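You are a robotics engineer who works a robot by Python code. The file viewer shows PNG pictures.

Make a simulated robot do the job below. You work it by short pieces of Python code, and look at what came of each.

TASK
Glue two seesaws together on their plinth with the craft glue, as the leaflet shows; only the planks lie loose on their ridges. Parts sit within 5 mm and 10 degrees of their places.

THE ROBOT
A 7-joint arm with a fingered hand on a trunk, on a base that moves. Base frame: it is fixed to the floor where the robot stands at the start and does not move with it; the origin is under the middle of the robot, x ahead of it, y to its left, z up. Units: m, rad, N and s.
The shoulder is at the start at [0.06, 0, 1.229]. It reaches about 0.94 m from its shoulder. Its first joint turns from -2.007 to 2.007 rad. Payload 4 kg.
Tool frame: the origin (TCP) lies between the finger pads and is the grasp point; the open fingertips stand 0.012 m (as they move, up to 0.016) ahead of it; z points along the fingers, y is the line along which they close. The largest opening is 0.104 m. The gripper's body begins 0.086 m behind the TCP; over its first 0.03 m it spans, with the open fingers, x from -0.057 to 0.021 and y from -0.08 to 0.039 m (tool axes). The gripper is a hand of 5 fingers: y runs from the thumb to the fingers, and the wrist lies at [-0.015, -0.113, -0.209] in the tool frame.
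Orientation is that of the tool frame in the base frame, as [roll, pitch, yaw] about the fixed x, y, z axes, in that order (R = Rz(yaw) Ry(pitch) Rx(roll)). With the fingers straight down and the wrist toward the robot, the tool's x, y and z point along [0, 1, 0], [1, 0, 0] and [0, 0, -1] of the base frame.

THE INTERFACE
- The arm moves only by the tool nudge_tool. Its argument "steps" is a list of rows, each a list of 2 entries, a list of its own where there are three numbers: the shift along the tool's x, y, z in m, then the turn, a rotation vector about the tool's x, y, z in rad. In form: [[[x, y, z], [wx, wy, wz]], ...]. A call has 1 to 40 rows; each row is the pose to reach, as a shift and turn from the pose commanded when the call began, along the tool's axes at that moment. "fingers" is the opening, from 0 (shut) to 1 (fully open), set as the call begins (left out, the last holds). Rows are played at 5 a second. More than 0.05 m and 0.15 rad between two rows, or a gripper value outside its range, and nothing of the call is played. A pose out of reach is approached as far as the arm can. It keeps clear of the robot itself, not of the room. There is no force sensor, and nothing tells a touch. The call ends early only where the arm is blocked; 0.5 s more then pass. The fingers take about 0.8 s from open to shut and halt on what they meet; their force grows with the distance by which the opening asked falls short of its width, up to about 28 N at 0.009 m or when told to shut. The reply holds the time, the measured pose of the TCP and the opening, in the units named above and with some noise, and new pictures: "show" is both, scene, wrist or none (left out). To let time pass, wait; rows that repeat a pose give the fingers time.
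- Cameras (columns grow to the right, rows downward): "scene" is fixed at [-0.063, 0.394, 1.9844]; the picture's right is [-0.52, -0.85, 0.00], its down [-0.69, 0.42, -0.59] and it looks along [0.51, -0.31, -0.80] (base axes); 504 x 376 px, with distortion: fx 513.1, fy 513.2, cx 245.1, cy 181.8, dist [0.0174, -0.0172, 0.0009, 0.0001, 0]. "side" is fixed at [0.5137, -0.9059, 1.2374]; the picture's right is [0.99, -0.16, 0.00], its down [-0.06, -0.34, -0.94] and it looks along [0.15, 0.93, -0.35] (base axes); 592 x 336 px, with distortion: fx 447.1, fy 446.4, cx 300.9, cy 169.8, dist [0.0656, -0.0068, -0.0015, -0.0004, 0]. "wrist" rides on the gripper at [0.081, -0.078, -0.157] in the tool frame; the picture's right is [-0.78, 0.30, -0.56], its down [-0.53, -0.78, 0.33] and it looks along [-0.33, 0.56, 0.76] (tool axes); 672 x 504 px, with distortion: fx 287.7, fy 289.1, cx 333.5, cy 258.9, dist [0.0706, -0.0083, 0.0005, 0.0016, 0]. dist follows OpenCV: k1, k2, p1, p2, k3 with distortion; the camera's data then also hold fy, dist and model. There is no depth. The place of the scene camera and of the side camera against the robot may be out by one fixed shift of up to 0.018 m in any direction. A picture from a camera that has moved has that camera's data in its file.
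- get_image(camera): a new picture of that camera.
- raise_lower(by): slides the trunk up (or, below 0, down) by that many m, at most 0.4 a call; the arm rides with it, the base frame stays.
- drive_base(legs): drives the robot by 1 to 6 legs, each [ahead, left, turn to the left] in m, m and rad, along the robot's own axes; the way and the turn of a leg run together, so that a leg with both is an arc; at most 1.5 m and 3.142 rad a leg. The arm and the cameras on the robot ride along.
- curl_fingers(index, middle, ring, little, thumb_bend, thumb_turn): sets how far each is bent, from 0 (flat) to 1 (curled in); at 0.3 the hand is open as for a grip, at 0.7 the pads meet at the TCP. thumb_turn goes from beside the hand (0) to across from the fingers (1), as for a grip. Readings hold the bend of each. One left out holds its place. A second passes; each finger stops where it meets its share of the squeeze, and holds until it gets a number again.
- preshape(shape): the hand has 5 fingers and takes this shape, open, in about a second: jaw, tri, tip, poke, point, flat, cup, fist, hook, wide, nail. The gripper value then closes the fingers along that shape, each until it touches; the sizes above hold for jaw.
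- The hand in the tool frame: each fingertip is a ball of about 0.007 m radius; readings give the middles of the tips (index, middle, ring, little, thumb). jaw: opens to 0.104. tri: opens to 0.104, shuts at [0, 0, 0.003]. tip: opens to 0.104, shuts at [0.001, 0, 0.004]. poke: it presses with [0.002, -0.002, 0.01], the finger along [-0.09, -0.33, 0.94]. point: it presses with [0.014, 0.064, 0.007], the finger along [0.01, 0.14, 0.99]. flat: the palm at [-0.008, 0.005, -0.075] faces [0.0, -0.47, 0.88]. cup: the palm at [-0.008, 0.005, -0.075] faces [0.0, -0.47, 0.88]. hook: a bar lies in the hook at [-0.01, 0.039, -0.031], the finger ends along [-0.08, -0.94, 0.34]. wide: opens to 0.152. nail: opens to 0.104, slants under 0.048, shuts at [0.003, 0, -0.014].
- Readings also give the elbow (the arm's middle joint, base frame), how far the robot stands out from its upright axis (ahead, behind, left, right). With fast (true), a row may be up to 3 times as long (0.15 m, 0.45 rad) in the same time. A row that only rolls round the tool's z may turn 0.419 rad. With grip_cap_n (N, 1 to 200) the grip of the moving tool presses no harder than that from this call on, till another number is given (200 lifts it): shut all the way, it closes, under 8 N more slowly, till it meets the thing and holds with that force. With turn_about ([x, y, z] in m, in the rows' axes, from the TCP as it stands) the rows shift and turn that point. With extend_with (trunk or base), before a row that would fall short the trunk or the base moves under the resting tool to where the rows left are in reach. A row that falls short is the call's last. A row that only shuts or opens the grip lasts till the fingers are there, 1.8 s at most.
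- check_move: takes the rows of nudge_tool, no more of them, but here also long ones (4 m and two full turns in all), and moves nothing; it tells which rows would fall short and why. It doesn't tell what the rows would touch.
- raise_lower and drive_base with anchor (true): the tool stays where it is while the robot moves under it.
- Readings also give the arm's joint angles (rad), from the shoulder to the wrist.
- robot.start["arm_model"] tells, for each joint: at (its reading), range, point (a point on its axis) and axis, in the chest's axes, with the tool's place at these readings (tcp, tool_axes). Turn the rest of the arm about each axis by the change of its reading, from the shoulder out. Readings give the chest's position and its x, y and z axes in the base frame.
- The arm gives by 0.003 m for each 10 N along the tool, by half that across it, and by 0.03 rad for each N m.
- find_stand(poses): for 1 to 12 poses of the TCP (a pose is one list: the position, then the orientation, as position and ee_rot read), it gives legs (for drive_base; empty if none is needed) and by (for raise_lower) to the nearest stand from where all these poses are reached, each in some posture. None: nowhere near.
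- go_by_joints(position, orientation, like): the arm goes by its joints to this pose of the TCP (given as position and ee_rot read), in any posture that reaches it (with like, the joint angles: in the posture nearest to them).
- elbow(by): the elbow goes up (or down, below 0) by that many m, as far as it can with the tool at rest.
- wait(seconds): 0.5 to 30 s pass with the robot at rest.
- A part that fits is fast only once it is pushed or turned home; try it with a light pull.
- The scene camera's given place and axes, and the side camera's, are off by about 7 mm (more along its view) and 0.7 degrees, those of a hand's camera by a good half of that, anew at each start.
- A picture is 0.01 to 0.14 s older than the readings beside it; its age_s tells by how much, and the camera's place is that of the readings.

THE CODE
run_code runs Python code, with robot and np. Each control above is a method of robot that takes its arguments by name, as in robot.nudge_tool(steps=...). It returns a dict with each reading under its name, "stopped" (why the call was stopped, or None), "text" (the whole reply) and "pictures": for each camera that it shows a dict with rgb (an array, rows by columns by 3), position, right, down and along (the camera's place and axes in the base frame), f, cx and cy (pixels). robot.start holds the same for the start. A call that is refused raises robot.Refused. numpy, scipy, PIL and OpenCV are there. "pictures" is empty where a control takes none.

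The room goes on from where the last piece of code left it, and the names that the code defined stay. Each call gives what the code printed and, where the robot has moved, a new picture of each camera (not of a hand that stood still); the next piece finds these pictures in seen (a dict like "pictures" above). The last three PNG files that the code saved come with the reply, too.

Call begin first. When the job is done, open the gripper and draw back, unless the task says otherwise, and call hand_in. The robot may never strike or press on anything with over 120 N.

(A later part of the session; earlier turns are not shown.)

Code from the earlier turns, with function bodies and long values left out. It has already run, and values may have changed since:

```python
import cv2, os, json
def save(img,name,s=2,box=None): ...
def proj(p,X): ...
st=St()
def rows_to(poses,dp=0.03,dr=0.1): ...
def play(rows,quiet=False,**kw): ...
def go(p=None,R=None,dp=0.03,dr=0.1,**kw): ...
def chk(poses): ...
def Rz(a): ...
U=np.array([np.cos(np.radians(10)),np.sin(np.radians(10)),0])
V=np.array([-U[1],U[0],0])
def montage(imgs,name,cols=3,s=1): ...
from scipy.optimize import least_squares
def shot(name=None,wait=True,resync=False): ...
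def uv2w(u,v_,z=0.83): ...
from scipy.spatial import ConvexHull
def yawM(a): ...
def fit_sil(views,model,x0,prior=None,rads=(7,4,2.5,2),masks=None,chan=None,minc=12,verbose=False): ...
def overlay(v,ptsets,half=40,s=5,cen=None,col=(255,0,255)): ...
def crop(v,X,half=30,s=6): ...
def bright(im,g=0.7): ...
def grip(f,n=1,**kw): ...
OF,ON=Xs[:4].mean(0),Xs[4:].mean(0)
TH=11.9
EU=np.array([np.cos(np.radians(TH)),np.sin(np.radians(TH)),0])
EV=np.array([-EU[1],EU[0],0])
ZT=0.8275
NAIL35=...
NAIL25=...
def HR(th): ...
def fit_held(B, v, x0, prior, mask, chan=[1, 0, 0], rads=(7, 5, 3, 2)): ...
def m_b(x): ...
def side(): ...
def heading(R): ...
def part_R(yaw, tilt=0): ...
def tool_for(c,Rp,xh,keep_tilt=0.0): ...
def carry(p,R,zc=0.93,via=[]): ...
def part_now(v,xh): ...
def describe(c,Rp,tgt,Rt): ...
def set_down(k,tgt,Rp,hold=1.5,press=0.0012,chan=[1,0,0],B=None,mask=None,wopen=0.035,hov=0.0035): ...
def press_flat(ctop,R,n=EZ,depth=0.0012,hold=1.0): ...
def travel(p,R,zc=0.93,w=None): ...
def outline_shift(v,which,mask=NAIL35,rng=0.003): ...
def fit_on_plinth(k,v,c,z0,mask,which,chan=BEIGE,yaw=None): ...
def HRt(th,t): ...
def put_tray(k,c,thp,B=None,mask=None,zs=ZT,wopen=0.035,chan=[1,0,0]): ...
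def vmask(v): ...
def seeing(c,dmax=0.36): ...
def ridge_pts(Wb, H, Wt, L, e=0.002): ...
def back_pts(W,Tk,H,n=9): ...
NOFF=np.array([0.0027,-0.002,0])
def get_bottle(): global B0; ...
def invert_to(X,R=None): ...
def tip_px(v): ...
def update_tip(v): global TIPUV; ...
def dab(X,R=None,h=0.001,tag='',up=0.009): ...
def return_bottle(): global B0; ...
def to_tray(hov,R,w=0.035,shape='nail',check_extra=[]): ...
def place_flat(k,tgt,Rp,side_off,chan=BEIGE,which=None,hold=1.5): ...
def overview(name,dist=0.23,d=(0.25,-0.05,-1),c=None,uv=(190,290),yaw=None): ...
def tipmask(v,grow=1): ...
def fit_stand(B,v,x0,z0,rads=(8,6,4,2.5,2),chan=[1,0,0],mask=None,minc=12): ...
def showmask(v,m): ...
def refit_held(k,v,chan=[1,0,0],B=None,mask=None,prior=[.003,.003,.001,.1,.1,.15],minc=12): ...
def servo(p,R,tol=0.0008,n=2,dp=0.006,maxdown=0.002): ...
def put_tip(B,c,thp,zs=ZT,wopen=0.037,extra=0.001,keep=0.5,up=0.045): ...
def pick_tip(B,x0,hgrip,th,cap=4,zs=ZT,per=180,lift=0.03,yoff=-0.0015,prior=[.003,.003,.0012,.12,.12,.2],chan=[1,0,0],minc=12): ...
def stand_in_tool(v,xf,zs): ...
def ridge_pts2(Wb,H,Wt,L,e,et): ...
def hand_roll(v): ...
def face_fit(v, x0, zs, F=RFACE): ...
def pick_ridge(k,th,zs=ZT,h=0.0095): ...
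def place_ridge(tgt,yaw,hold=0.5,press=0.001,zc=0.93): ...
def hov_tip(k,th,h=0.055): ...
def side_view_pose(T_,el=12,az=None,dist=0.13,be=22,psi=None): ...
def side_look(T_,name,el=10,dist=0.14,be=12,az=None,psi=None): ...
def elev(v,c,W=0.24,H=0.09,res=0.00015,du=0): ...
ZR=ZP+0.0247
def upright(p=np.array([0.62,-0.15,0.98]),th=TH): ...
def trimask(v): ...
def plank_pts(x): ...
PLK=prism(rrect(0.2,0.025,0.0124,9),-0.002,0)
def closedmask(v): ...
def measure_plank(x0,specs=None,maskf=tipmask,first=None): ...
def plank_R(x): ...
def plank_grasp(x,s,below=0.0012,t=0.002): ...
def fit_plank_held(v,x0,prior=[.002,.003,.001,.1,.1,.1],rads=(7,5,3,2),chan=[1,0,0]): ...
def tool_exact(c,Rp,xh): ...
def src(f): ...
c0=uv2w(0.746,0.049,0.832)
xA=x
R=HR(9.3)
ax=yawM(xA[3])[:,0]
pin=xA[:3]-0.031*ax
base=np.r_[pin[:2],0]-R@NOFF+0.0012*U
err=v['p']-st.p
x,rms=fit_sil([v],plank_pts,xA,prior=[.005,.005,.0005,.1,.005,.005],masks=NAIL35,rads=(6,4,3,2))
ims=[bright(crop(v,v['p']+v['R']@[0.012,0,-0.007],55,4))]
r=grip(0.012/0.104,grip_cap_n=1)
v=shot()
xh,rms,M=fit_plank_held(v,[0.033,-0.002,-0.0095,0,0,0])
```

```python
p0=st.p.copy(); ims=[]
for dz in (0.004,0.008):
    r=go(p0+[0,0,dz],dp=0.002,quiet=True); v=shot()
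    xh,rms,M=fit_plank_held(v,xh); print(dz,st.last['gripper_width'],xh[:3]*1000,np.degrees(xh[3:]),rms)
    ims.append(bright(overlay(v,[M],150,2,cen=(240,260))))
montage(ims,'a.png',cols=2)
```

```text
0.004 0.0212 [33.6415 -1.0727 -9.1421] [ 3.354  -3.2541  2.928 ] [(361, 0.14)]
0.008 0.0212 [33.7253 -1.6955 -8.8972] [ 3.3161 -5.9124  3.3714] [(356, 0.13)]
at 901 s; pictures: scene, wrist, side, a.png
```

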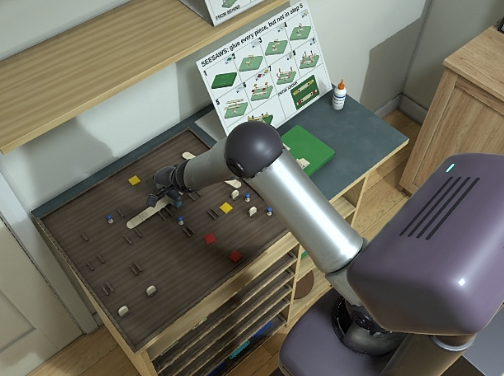

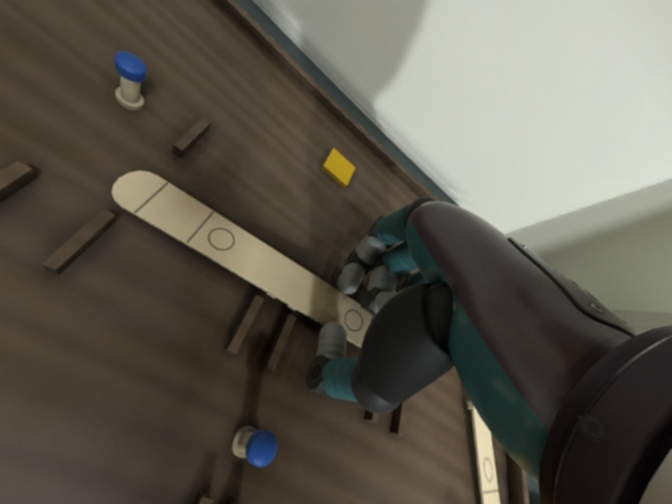

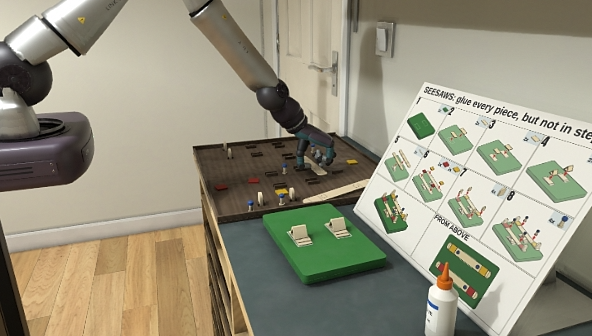

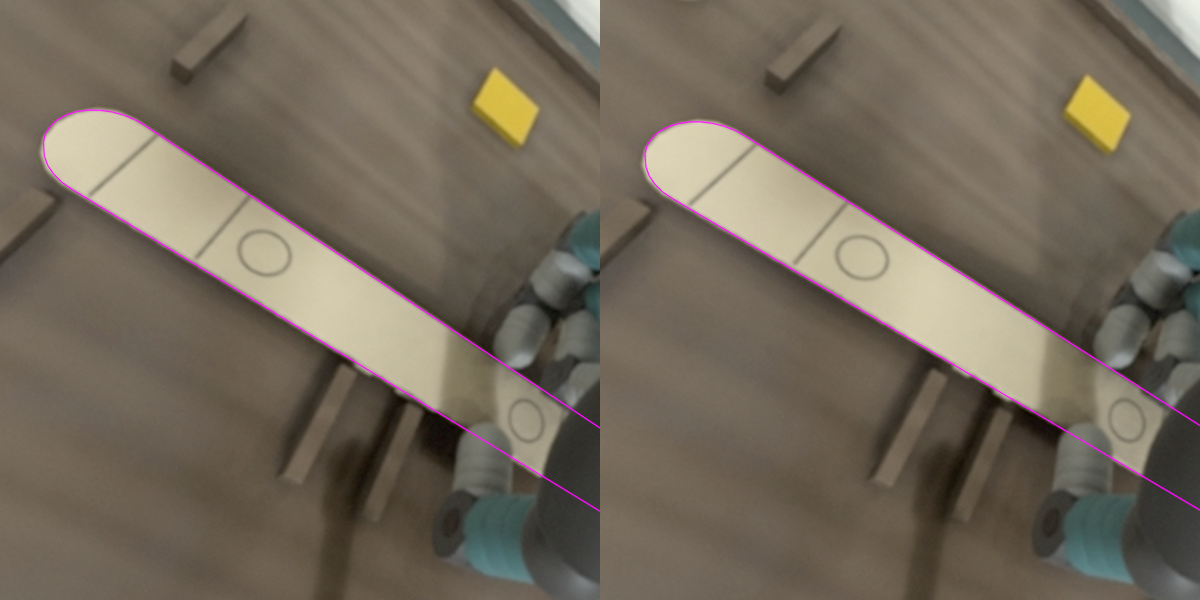

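```python
d=-0.023*V+0.002*U
go(p0+d+[0,0,0.007],dp=0.005,quiet=True); go(p0+d+[0,0,0.0005],dp=0.003,quiet=True); v=shot()
xh,rms,M=fit_plank_held(v,[0.0335,-0.001,-0.0093,0.05,0,0.05]); print(st.last['gripper_width'],xh[:3]*1000,np.degrees(xh[3:]),rms,'nail h',(v['p'][2]+0.0077-ZT)*1000)
ims=[bright(overlay(v,[M],150,2,cen=(240,260)))]
r=grip(0.035/0.104); v=shot()
xh2,rms,M=fit_plank_held(v,xh); print(st.last['gripper_width'],xh2[:3]*1000,np.degrees(xh2[3:]),rms)
ims.append(bright(overlay(v,[M],150,2,cen=(240,260))))
montage(ims,'a.png',cols=2)
```

```text
0.0216 [33.7933 -1.1047 -9.2111] [ 2.2595 -2.2829  2.6773] [(366, 0.13)] nail h 4.890770188499816
0.0374 [33.0233 -1.5885 -8.6793] [4.4344 0.2192 2.2918] [(367, 0.13)]
at 906 s; pictures: scene, wrist, side, a.png
```

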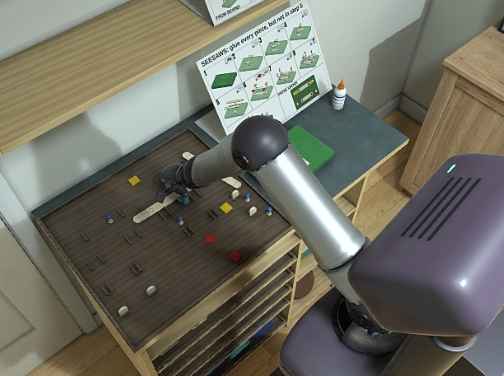

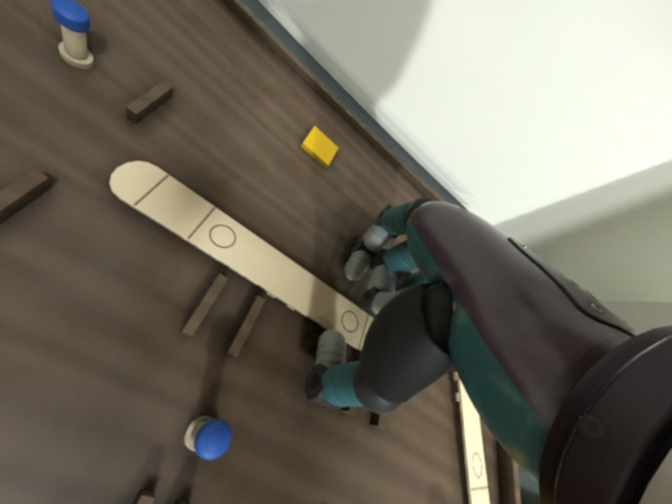

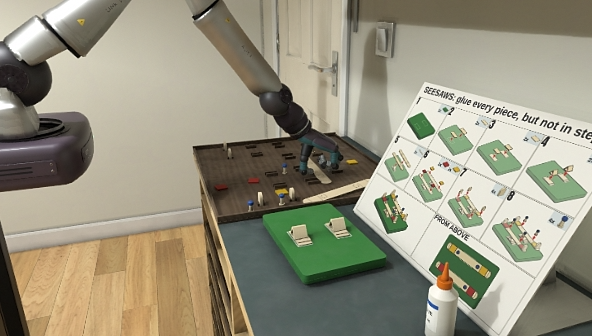

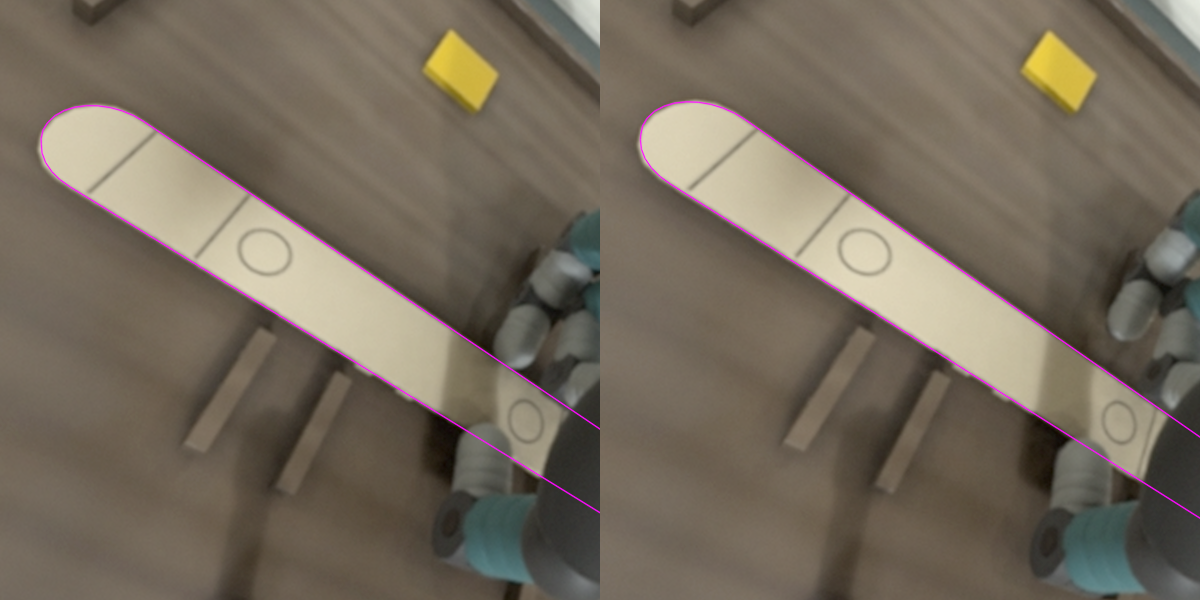

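```python
def plank_on(v,x0,mask=None,zp=0.0005):
    return fit_sil([v],plank_pts,x0,prior=[.005,.005,zp,.1,.005,.005],masks=NAIL35 if mask is None else mask,rads=(7,5,3,2))
c,Rq=part_now(v,xh2); x,rms=plank_on(v,[c[0],c[1],0.832,np.arctan2(Rq[1,0],Rq[0,0]),0,0]); print(x[:3],np.degrees(x[3:]),rms,x[:3]@U,x[:3]@V)
xA=x
th=np.degrees(x[3])-90-1.5; R=HR(th); ax=yawM(x[3])[:,0]
pin=x[:3]-0.007*ax; print(pin@U,pin@V)
base=np.r_[pin[:2],0]-R@NOFF
go(st.p+[0,0,0.005],quiet=True)
go(base+[0,0,0.829],R,dp=0.008,quiet=True); v=shot(wait=False); err=v['p']-st.p; print(err*1000)
x,rms=plank_on(v,xA); print(x[:3],np.degrees(x[3:]),rms,v['R'].T@(x[:3]-v['p'])*1000)
go(base+[0,0,ZT+0.0015-0.0077]-0.7*err,R,dp=0.003,quiet=True); v=shot(wait=False); print('nail h',(v['p'][2]+0.0077-ZT)*1000)
ims=[bright(crop(v,v['p']+v['R']@[0.006,0,-0.007],55,4))]
r=grip(0.012/0.104,grip_cap_n=2); print(r['gripper_width'],r['fingertips'][0],r['fingertips'][4],r['clock'])
v=shot(); print(st.last['gripper_width'],v['tips'][[0,4]])
xh,rms,M=fit_plank_held(v,[0.0097,-0.002,-0.0095,0,0,0]); print(xh[:3]*1000,np.degrees(xh[3:]),rms)
ims.append(bright(crop(v,v['p']+v['R']@[0.006,0,-0.007],55,4)))
p0=st.p.copy()
for dz in (0.005,0.012):
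    r=go(p0+[0,0,dz],dp=0.003,quiet=True); v=shot()
    xh,rms,M=fit_plank_held(v,xh); print(dz,st.last['gripper_width'],xh[:3]*1000,np.degrees(xh[3:]),rms)
    ims.append(bright(crop(v,v['p']+v['R']@[0.006,0,-0.007],55,4)))
montage(ims,'a.png',cols=2)
```

```text
[0.7357 0.1598 0.8305] [96.9572 -0.0706  0.096 ] [(374, 0.13)] 0.7522405782597283 0.029627930382741724
0.751869008541385 0.022637799057479674
[0.6566 0.8545 0.404 ]
[0.7362 0.1593 0.8296] [97.0202 -0.0427  0.1505] [(287, 0.11)] [ 8.3948 -2.4235 -0.2161]
nail h 1.7632170845799378
0.02 [0.0027, 0.0171, -0.0126] [0.0015, -0.0193, -0.0153] 910.5
0.0197 [[ 0.0027  0.0171 -0.0126]
 [ 0.0028 -0.019  -0.0152]]
[ 8.9482 -0.1096 -9.1902] [ 1.3502  0.5979 -1.9536] [(285, 0.13)]
0.005 0.0191 [ 8.9552 -0.4526 -8.9978] [ 1.1287 -2.9779 -1.6533] [(285, 0.13)]
0.012 0.0191 [ 8.9358 -0.5272 -8.8477] [ 0.2071 -3.1572 -1.7048] [(285, 0.11)]
at 914 s; pictures: scene, wrist, side, a.png
```

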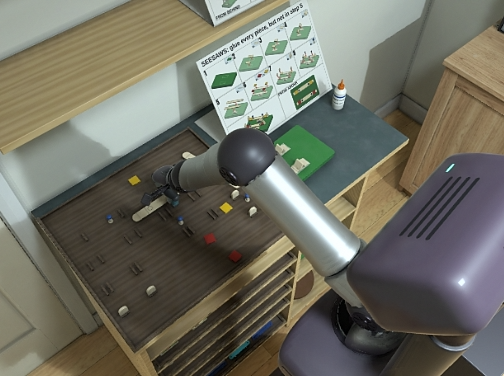

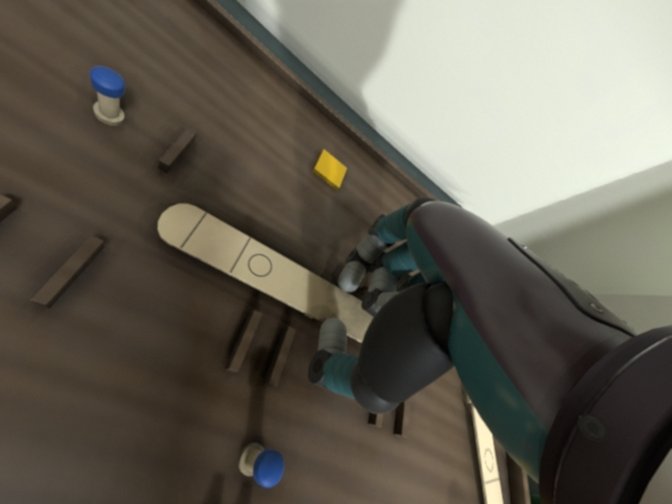

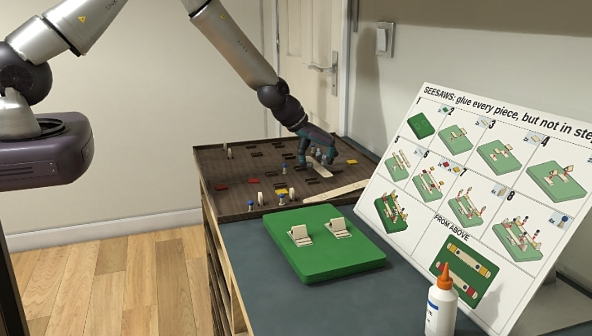

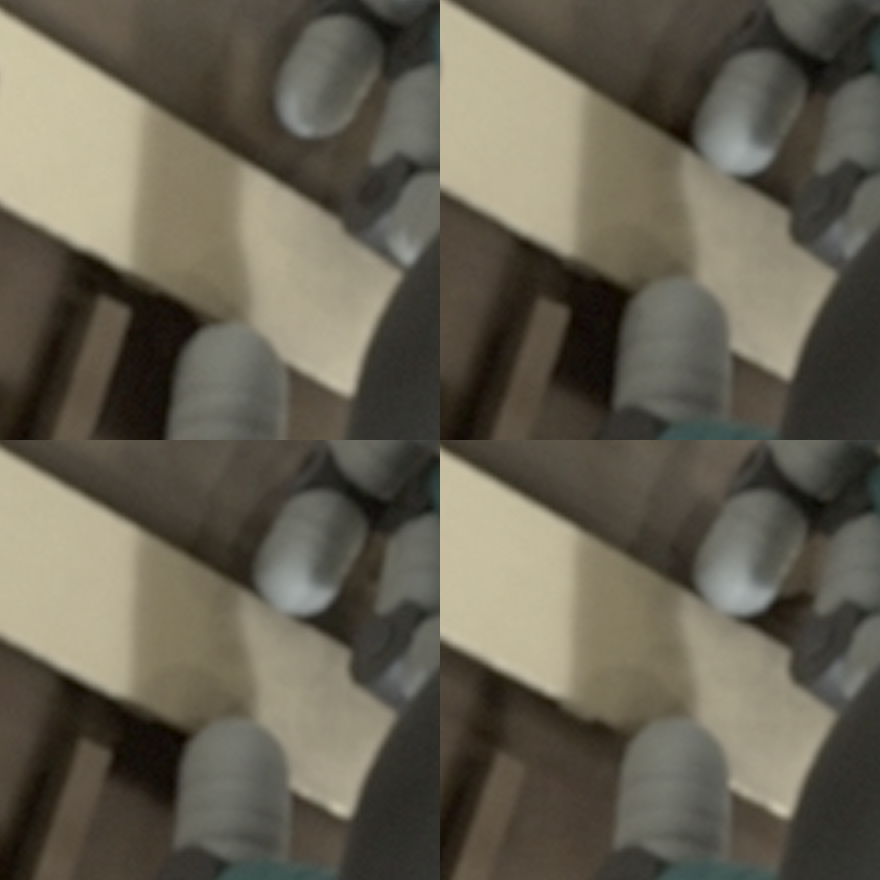

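```python
go(p0+[0,0,0.001],dp=0.004,quiet=True); v=shot(); xh,rms,M=fit_plank_held(v,xh); print('down',st.last['gripper_width'],xh[:3]*1000,np.degrees(xh[3:]),rms)
r=grip(0.035/0.104); v=shot(); xh2,rms,M=fit_plank_held(v,xh); print('open',st.last['gripper_width'],xh2[:3]*1000,np.degrees(xh2[3:]),rms,'nail h',(v['p'][2]+0.0077-ZT)*1000)
ims=[bright(crop(v,v['p']+v['R']@[0.006,0,-0.007],55,4))]
e=(v['p'][2]+0.0077-ZT)-0.0015
go(st.p-[0,0,0.8*e],quiet=True); v=shot(wait=False); print('nail h',(v['p'][2]+0.0077-ZT)*1000)
r=grip(0.012/0.104,grip_cap_n=2); v=shot(); p0=st.p.copy()
r=go(p0+[0,0,0.014],dp=0.003,quiet=True); robot.wait(seconds=2); v=shot()
xh,rms,M=fit_plank_held(v,xh); print('held',st.last['gripper_width'],xh[:3]*1000,np.degrees(xh[3:]),rms)
ims.append(bright(crop(v,v['p']+v['R']@[0.006,0,-0.007],55,4)))
montage(ims,'a.png',cols=2)
st.xh=xh
RTF=OF+0.0016*EV+0.0002*EU; RTN=ON+0.0012*EV-0.0005*EU; print(RTF,RTN,ZR)
tg=np.r_[RTF[:2],ZR+0.002]; pt,Rt=tool_exact(tg,part_R(TH-0.6),xh)
print(pt,chk([(np.r_[st.p[:2],0.885],Rt),(np.r_[pt[:2],0.885],Rt),(pt,Rt)]))
```

```text
down 0.0191 [ 9.0322  0.0265 -8.6378] [ 0.3498  0.5113 -1.9156] [(288, 0.1)]
open 0.0347 [ 9.0308  0.1361 -8.3569] [ 1.2282  0.337  -1.7286] [(288, 0.1)] nail h 2.467596462333521
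nail h 2.3966801484223144
held 0.0198 [  8.8611  -1.0209 -10.0376] [ 1.9844 -4.197  -0.0975] [(289, 0.1)]
[ 0.7072 -0.1963  0.8425] [ 0.6322 -0.2125  0.8425] 0.8672270116814134
[ 0.7101 -0.204   0.8586] every row is in reach
fingertips at the last pose, as now bent (base frame): [[0.725, -0.199, 0.873], [0.707, -0.218, 0.908], [0.707, -0.235, 0.914], [0.709, -0.246, 0.921], [0.691, -0.207, 0.873]]
at 923 s; pictures: scene, wrist, side, a.png
```

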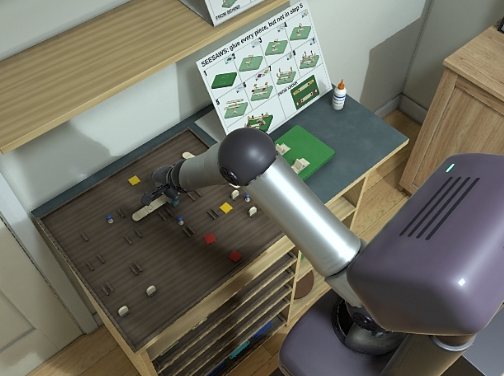

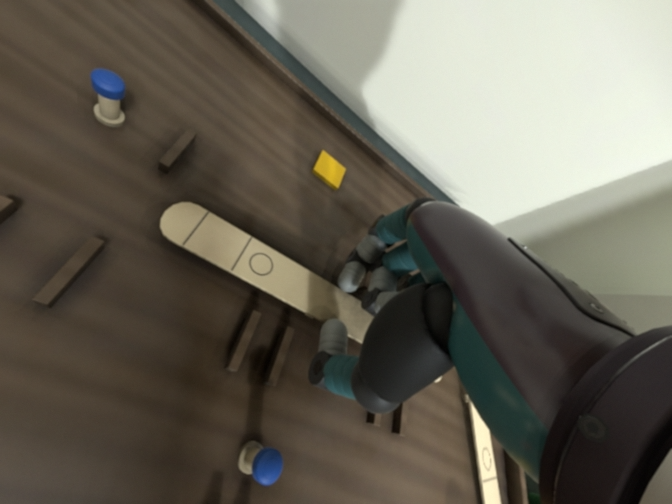

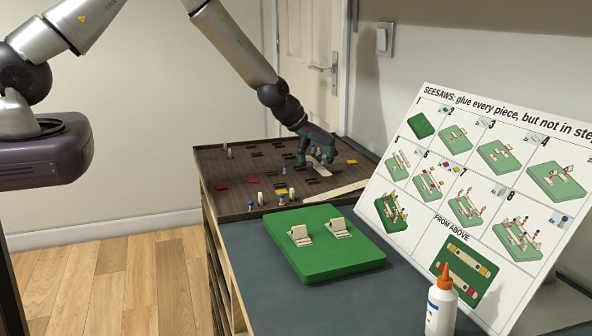

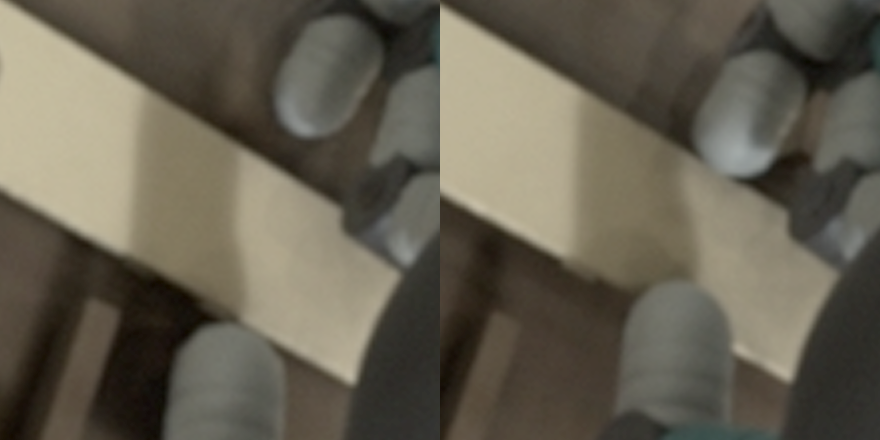

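```python
a=np.r_[st.p[:2],0.875]; b=uv2w(0.665,0.0,0.885); c=np.r_[pt[:2],0.885]
path=[(a,st.R),(b,Rt),(c,Rt)]; print(chk(path).split('\n')[0])
r=play(rows_to(path[:1],0.008),quiet=True); v=shot(); xh,rms,M=fit_plank_held(v,st.xh); print(st.last['gripper_width'],xh[:3]*1000,np.degrees(xh[3:]),rms); assert rms[0][0]>200 and abs(xh[4])<0.15
r=play(rows_to(path[1:],0.016,0.04),quiet=True); v=shot('pk1',resync=True)
xh,rms,M=fit_held(PLK,v,xh,[.002,.003,.001,.1,.1,.1],NAIL25,chan=[1,0,0]); print(st.last['gripper_width'],xh[:3]*1000,np.degrees(xh[3:]),rms)
st.xh=xh
save(overlay(v,[M],130,4,cen=(260,290)),'a.png',1)
```

```text
every row is in reach
0.0198 [  8.4904  -1.157  -10.1098] [ 3.1324 -5.1286 -0.393 ] [(275, 0.12)]
0.0198 [  6.4422  -8.0545 -24.0193] [18.0637 -3.2889 -5.8951] [(248, 0.52)]
at 932 s; pictures: scene, wrist, side, a.png
```

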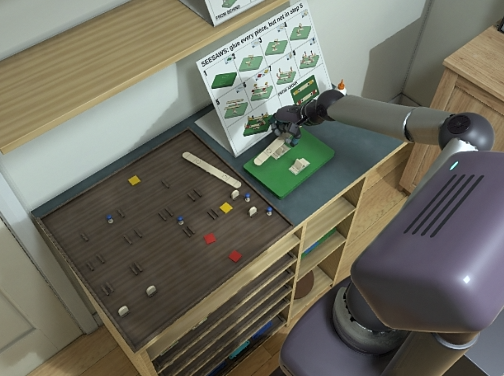

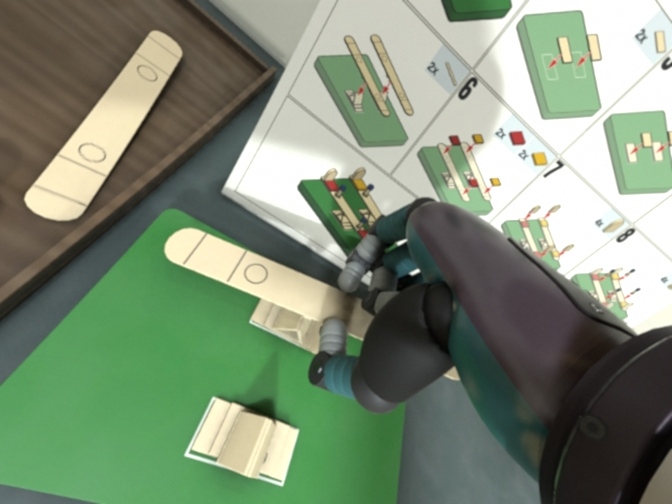

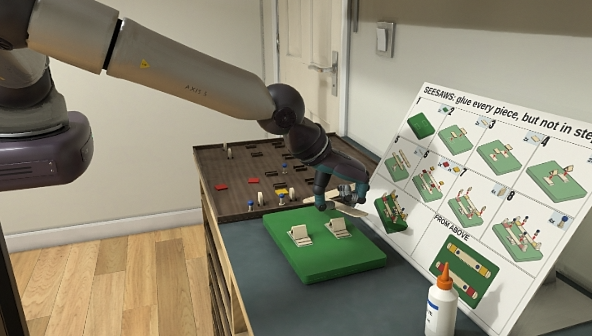

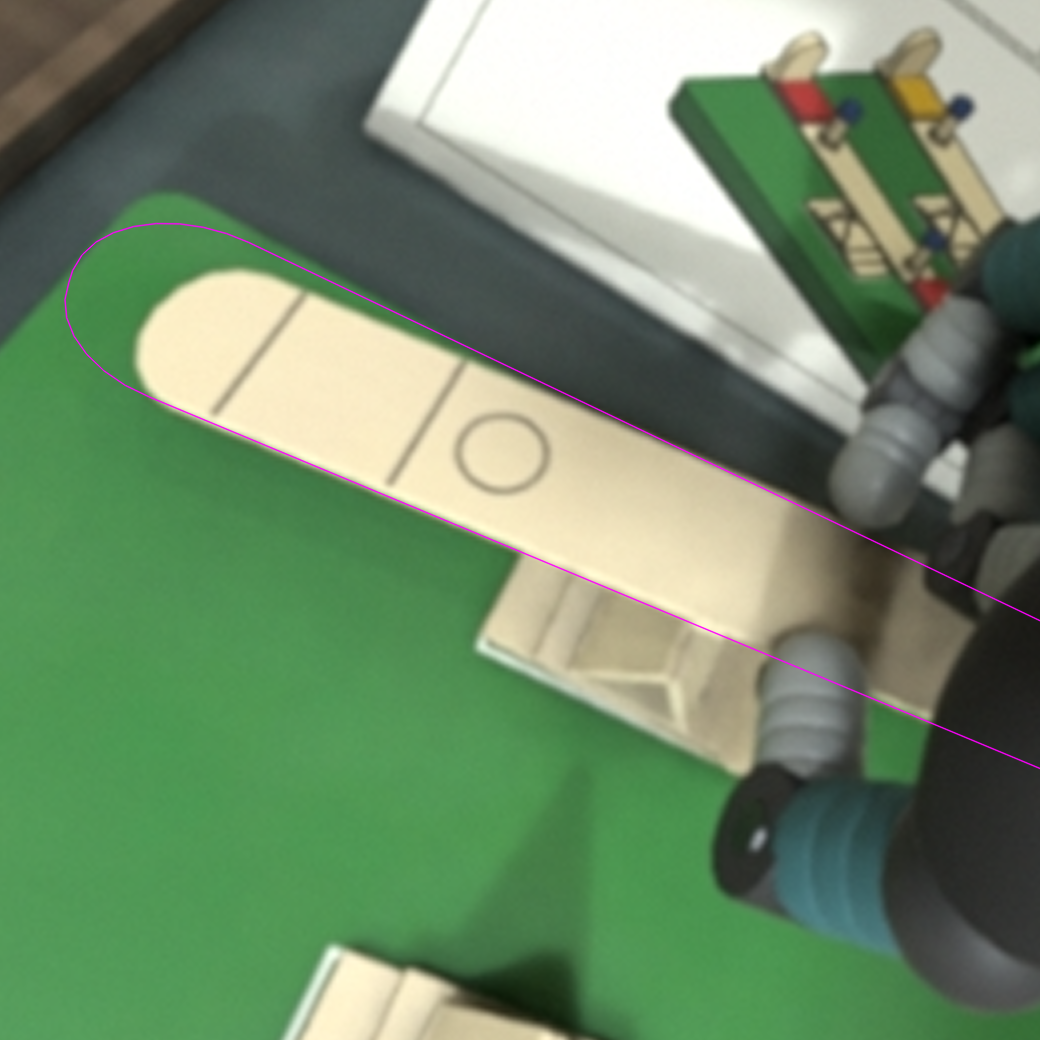

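```python
def basemask(v,m=None):
    m=(NAIL25 if m is None else m).copy()
    for O in (ON,OF):
        P=np.array([O+a*EV+b*EU for a in(-.031,.031) for b in(-.0155,.0155)]+[np.r_[O[:2],ZR]+a*EV+b*EU for a in(-.004,.004) for b in(-.014,.014)])
        uv=proj(v,P); cv2.fillPoly(m,[np.round(uv[ConvexHull(uv).vertices]).astype(np.int32)],1)
    return m
def fitp(v,x0,rads=(7,5,3,2),prior=[.0015,.001,.0005,.04,.1,.1]):
    return fit_held(PLK,v,x0,prior,basemask(v),rads=rads,chan=[1,0,0])
for y0 in (-4,-6):
    xh,rms,M=fitp(v,[0.0087,-0.002,-0.0098,0.04,-0.09,np.radians(y0)]); print(xh[:3]*1000,np.degrees(xh[3:]),rms)
c,Rq=part_now(v,xh); print(describe(c,Rq,tg,part_R(TH-0.6)))
print(v['tips'][[0,4]])
def marks(c,Rq):
    out=[]
    for s in (-1,1):
        for d in (.0585,.084): out.append(np.array([[s*d,-.0125,0],[s*d,.0125,0]])@Rq.T+c)
        a=np.linspace(0,2*np.pi,16); out.append(np.c_[s*.046+.00675*np.cos(a),.00675*np.sin(a),0*a]@Rq.T+c)
    return out
save(overlay(v,[M]+marks(c,Rq),130,4,cen=(260,290)),'a.png',1)
```

```text
[ 21.2488  -4.2802 -10.7577] [  6.6345 -21.4778   2.5541] [(203, 0.13)]
[ 21.0962  -4.6661 -11.7368] [  7.2362 -21.4976   2.6873] [(207, 0.13)]
off(along,across,up) mm [11.6  3.9 30.4] rot(roll,pitch,yaw) [ 5.1 17.2 -3. ]
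[[ 0.003   0.0168 -0.0123]
 [ 0.0022 -0.0187 -0.0155]]
at 932 s; pictures: a.png
```

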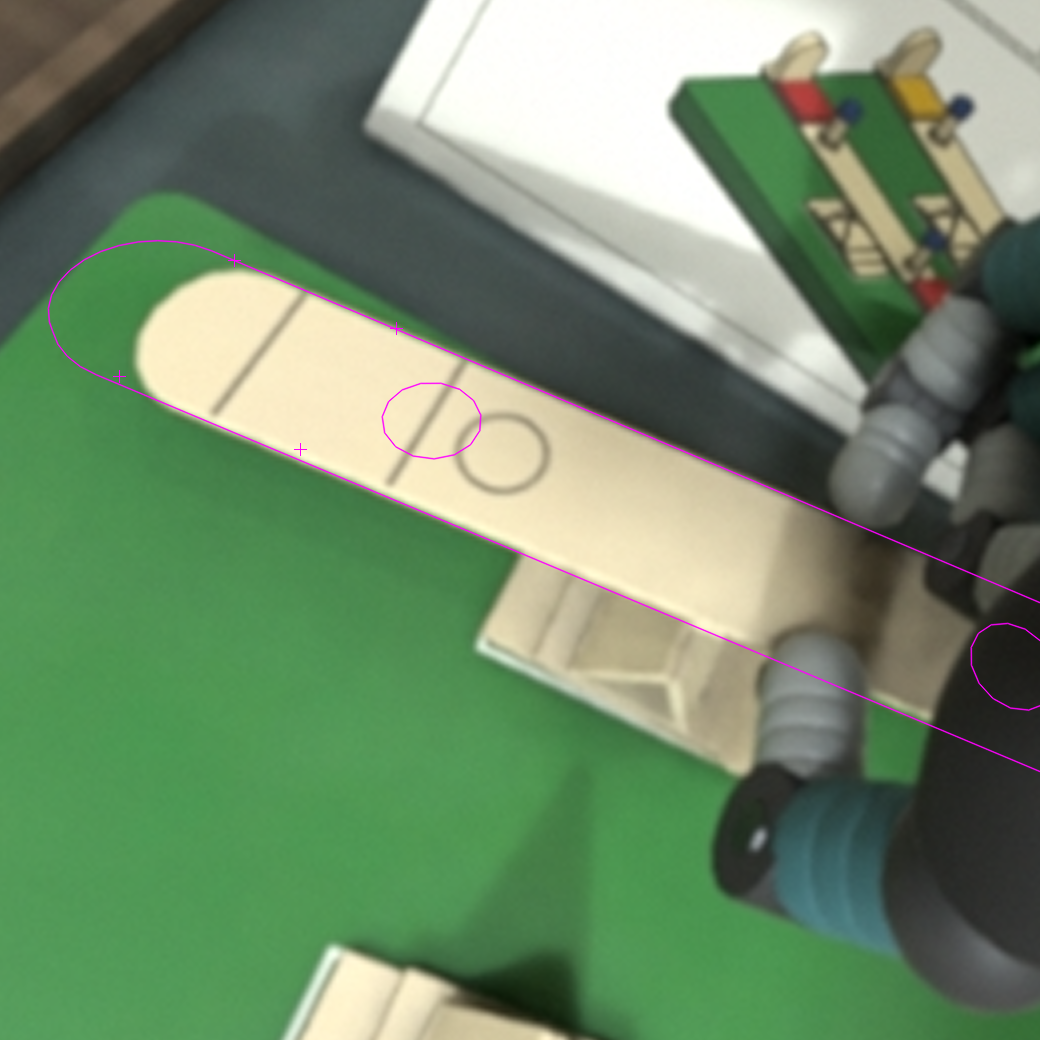

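```python
def pnp_held(v,P,uv,x0,prior=[.003,.003,.001,.1,.2,.2]):
    x0=np.array(x0,float)
    def r_(x):
        c,Rq=part_now(v,x); return np.r_[(proj(v,P@Rq.T+c)-uv).ravel()/0.4,(x-x0)/np.array(prior)]
    s=least_squares(r_,x0); return s.x,s.fun[:-6]*0.4
P=np.array([[.084,.0125,0],[.084,-.0125,0],[.0585,.0125,0],[.0585,-.0125,0],[.046,0,0]])
c,Rq=part_now(v,[0.0087,-0.002,-0.0098,0.04,-0.09,0]); print(proj(v,P@Rq.T+c))
uv=np.array([(305,293),(214,413),(465,362),(389,485),(503,453)])/4+[130,160]
if proj(v,P@Rq.T+c)[0,1]>proj(v,P@Rq.T+c)[1,1]: uv=uv[[1,0,3,2,4]]
x1,e=pnp_held(v,P,uv,[0.0087,-0.002,-0.0098,0.04,-0.09,0]); print(x1[:3]*1000,np.degrees(x1[3:]),e)
xh,rms,M=fitp(v,x1,rads=(3,2,2)); print(xh[:3]*1000,np.degrees(xh[3:]),rms)
c,Rq=part_now(v,xh); print(describe(c,Rq,tg,part_R(TH-0.6)))
save(overlay(v,[M]+marks(c,Rq),190,3,cen=(320,290)),'a.png',1)
s_=side(); save(crop(s_,c,60,8),'b.png',1)
```

```text
[[180.793  247.3874]
 [207.4626 213.4481]
 [228.7697 272.2221]
 [249.82   237.7332]
 [260.1297 265.3301]]
[ 8.2594 -0.9405 -7.7333] [  6.8167 -18.5172   0.658 ] [-0.9347  0.2702  0.6023  0.3181 -0.5851 -0.1082  0.1391 -0.3563  1.0301 -0.2102]
[ 9.556  -1.428  -7.7788] [  1.4498 -20.2559   0.8546] [(219, 0.14)]
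off(along,across,up) mm [ 0.3  0.5 25.7] rot(roll,pitch,yaw) [-0.8 16.  -1.4]
at 932 s; pictures: a.png, b.png
```

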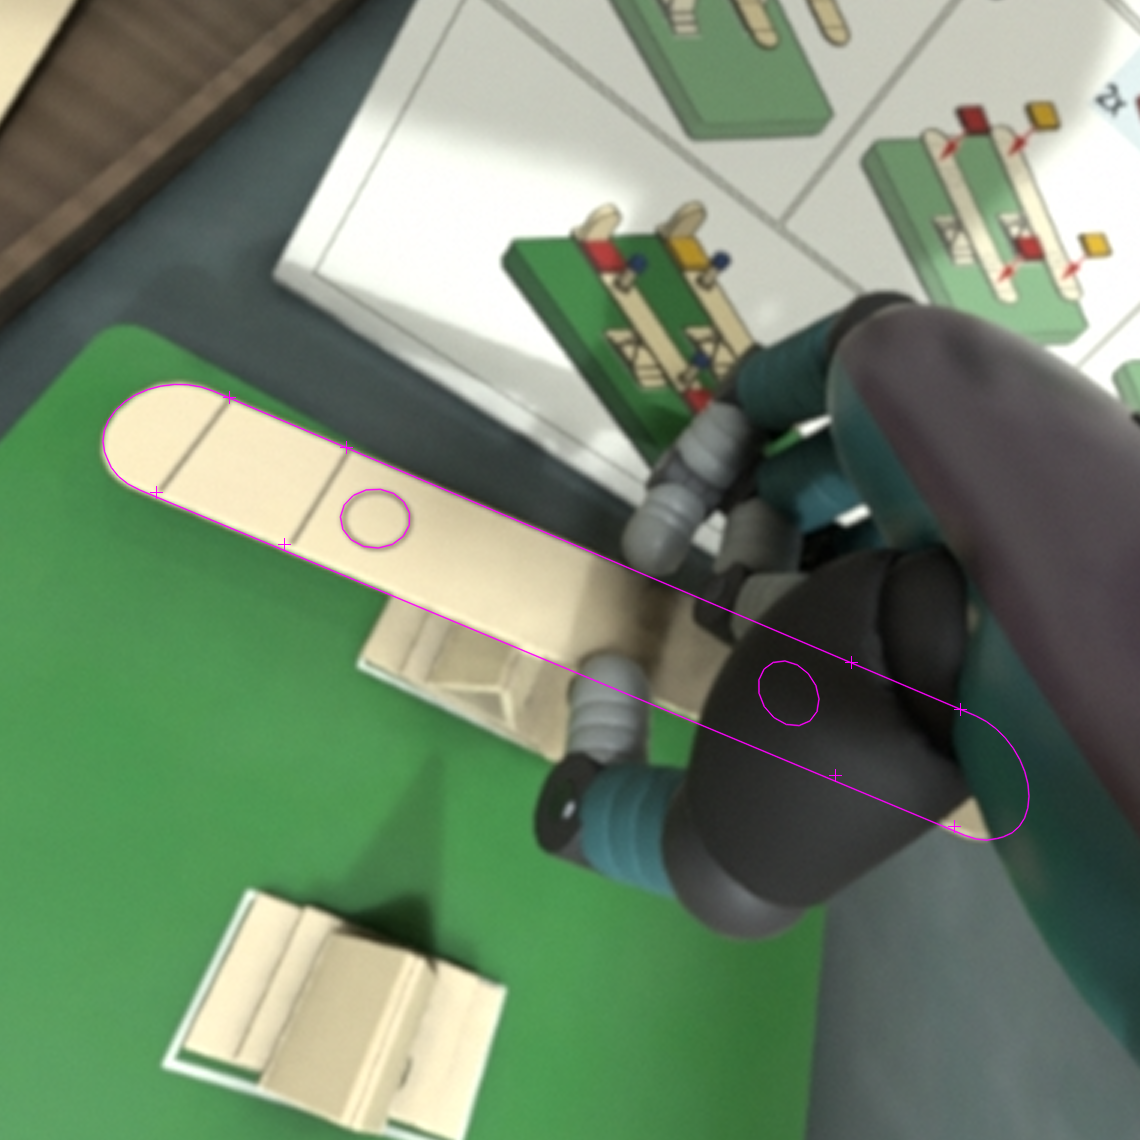

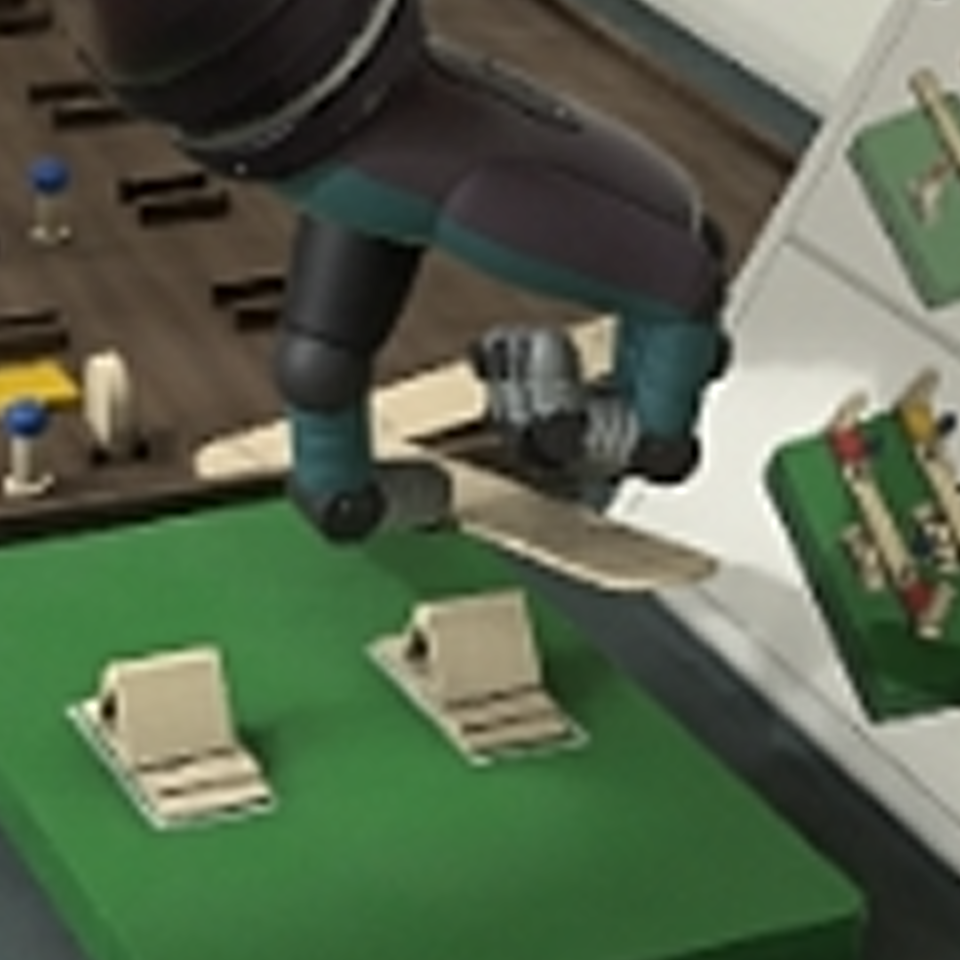

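```python
st.xh=xh; st.xh[0]=0.0093
YR=TH-0.6
def plank_tgt(RT,tilt):  # tilt>0: left end up
    Rp=part_R(YR,tilt); return np.r_[RT[:2],ZR+0.0014*abs(np.sin(np.radians(tilt)))]+Rp@np.array([0,0,0.002]),Rp
def plank_state(v,xh,RT):
    c,Rq=part_now(v,xh); u=c-0.002*Rq[:,2]; d=u-np.r_[RT[:2],ZR]
    return 'under-centre: along %.1f across %.1f up %.1f | tilt %.1f yaw %.1f roll %.1f'%(d@EV*1000,d@EU*1000,d[2]*1000,np.degrees(np.arcsin(Rq[2,0])),np.degrees(np.arctan2(Rq[1,0],Rq[0,0]))-90-YR,np.degrees(np.arcsin(Rq[2,1])))
def plank_step(RT,h,v,ims,along=0.0003):
    c,Rq=part_now(v,st.xh); u=c-0.002*Rq[:,2]
    dyaw=YR-(np.degrees(np.arctan2(Rq[1,0],Rq[0,0]))-90)
    Rn=Rz(0.8*dyaw)@st.R
    un=v['p']+Rz(0.8*dyaw)@(u-v['p'])
    d=np.r_[RT[:2],ZR+h]+along*EV-un; d[:2]*=0.8
    go(st.p+d,Rn,dp=0.004,quiet=True); v=shot()
    xh,rms,M=fitp(v,st.xh,rads=(5,3,2),prior=[.0005,.001,.0005,.04,.15,.1]); print(h,st.last['gripper_width'],np.round(xh[:3]*1000,1),np.round(np.degrees(xh[3:]),1),rms); print('   ',plank_state(v,xh,RT))
    st.xh=xh; c,Rq=part_now(v,xh)
    ims.append(overlay(v,[M]+marks(c,Rq),110,3,cen=(262,285))); return v
ims=[]
v=plank_step(RTF,0.012,v,ims); v=plank_step(RTF,0.006,v,ims)
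montage(ims,'a.png',cols=2)
```

```text
0.012 0.0198 [ 9.4 -1.5 -7.8] [  1.7 -20.5   0.9] [(219, 0.14)]
    under-centre: along -0.1 across -0.3 up 12.3 | tilt -16.3 yaw -0.2 roll -0.8
0.006 0.0198 [ 9.6 -1.5 -7.8] [  1.8 -21.1   1. ] [(222, 0.14)]
    under-centre: along 1.5 across -1.2 up 5.0 | tilt -16.8 yaw -0.3 roll -0.6
at 935 s; pictures: scene, wrist, side, a.png
```

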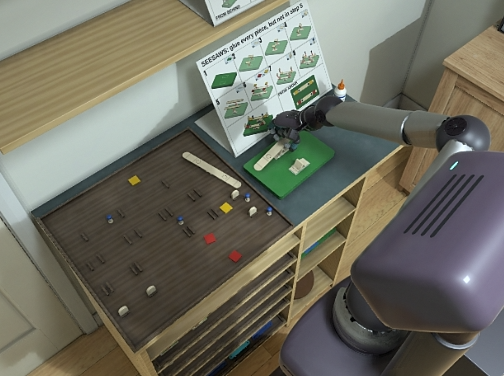

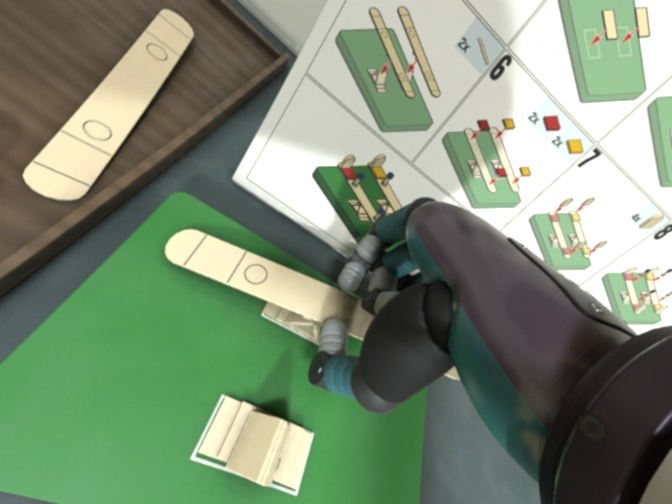

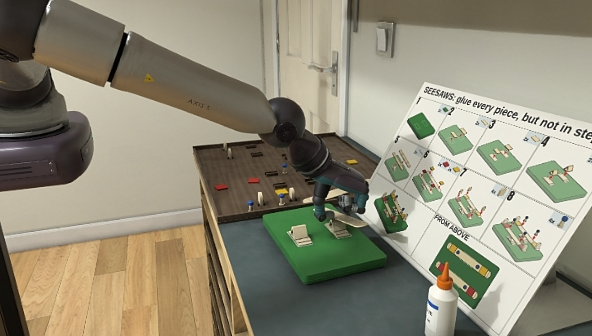

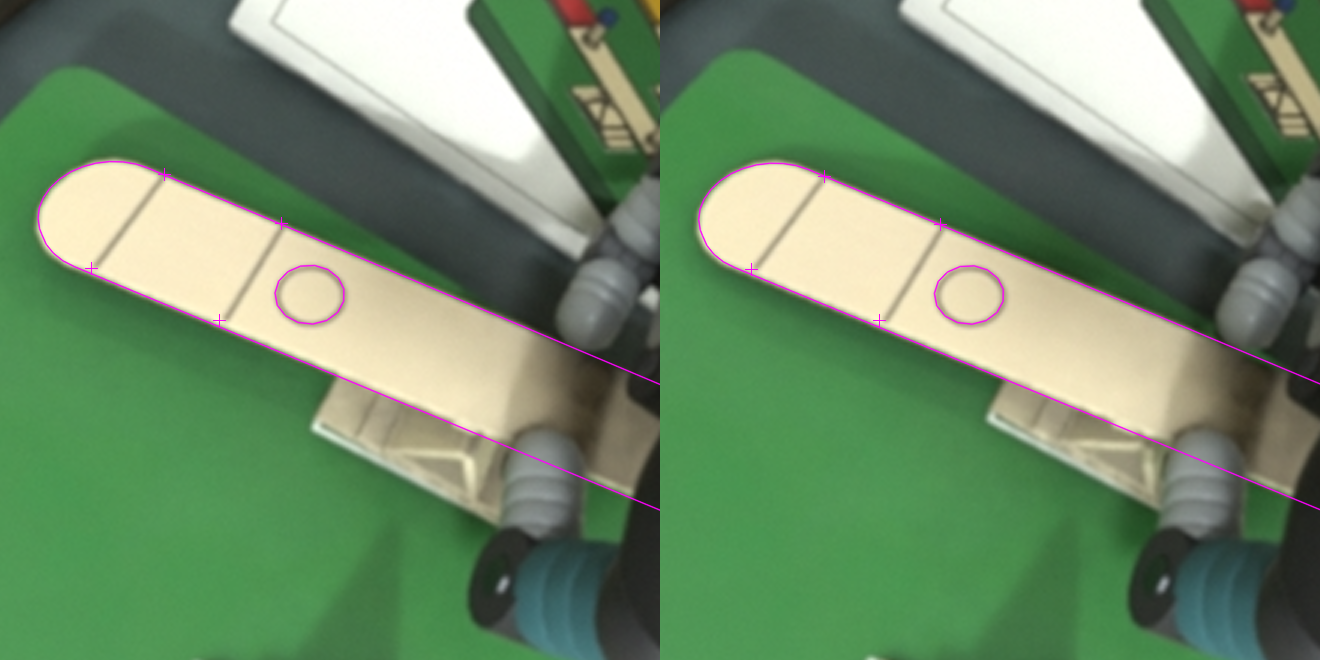

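```python
def notchview(v,RT,xh=None,half=30,s=10):
    xh=st.xh if xh is None else xh
    c,Rq=part_now(v,xh); Rr=part_R(TH-1.2); A=np.r_[RT[:2],ZR]
    ap=np.array([[.0127,-.0126,-.0195],[.0014,-.0126,0],[-.0014,-.0126,0],[-.0127,-.0126,-.0195]])*[1,-1,1]@Rr.T+A
    if (ap[0]-A)@EU>0: ap=np.array([[.0127,-.0126,-.0195],[.0014,-.0126,0],[-.0014,-.0126,0],[-.0127,-.0126,-.0195]])@Rr.T+A
    sg=1 if Rq[:,1]@EU<0 else -1
    cl=[np.array([[a*.004,sg*.0125,-.002],[a*.010,sg*.0125,-.002],[a*.010,sg*.0125,-.0045],[a*.004,sg*.0125,-.0045]])@Rq.T+c for a in(1,-1)]
    cen=proj(v,ap[1:2])[0]
    return np.hstack([overlay(v,[],half,s,cen=cen) if False else bright(cv2.warpAffine(v['rgb'],np.array([[s,0,-(round(cen[0])-half)*s],[0,s,-(round(cen[1])-half)*s]],float),(2*half*s,2*half*s),flags=cv2.INTER_CUBIC),1.0),overlay(v,[ap]+cl,half,s,cen=cen)])
im0=notchview(v,RTF)
ims=[]; v=plank_step(RTF,0.003,v,ims)
save(np.vstack([im0,notchview(v,RTF)]),'a.png',1)
```

```text
0.003 0.0198 [ 9.7 -1.2 -7.9] [  1.4 -17.1   0.9] [(229, 0.13)]
    under-centre: along 0.1 across -0.3 up 2.9 | tilt -12.8 yaw 0.3 roll -0.9
at 937 s; pictures: scene, wrist, side, a.png
```

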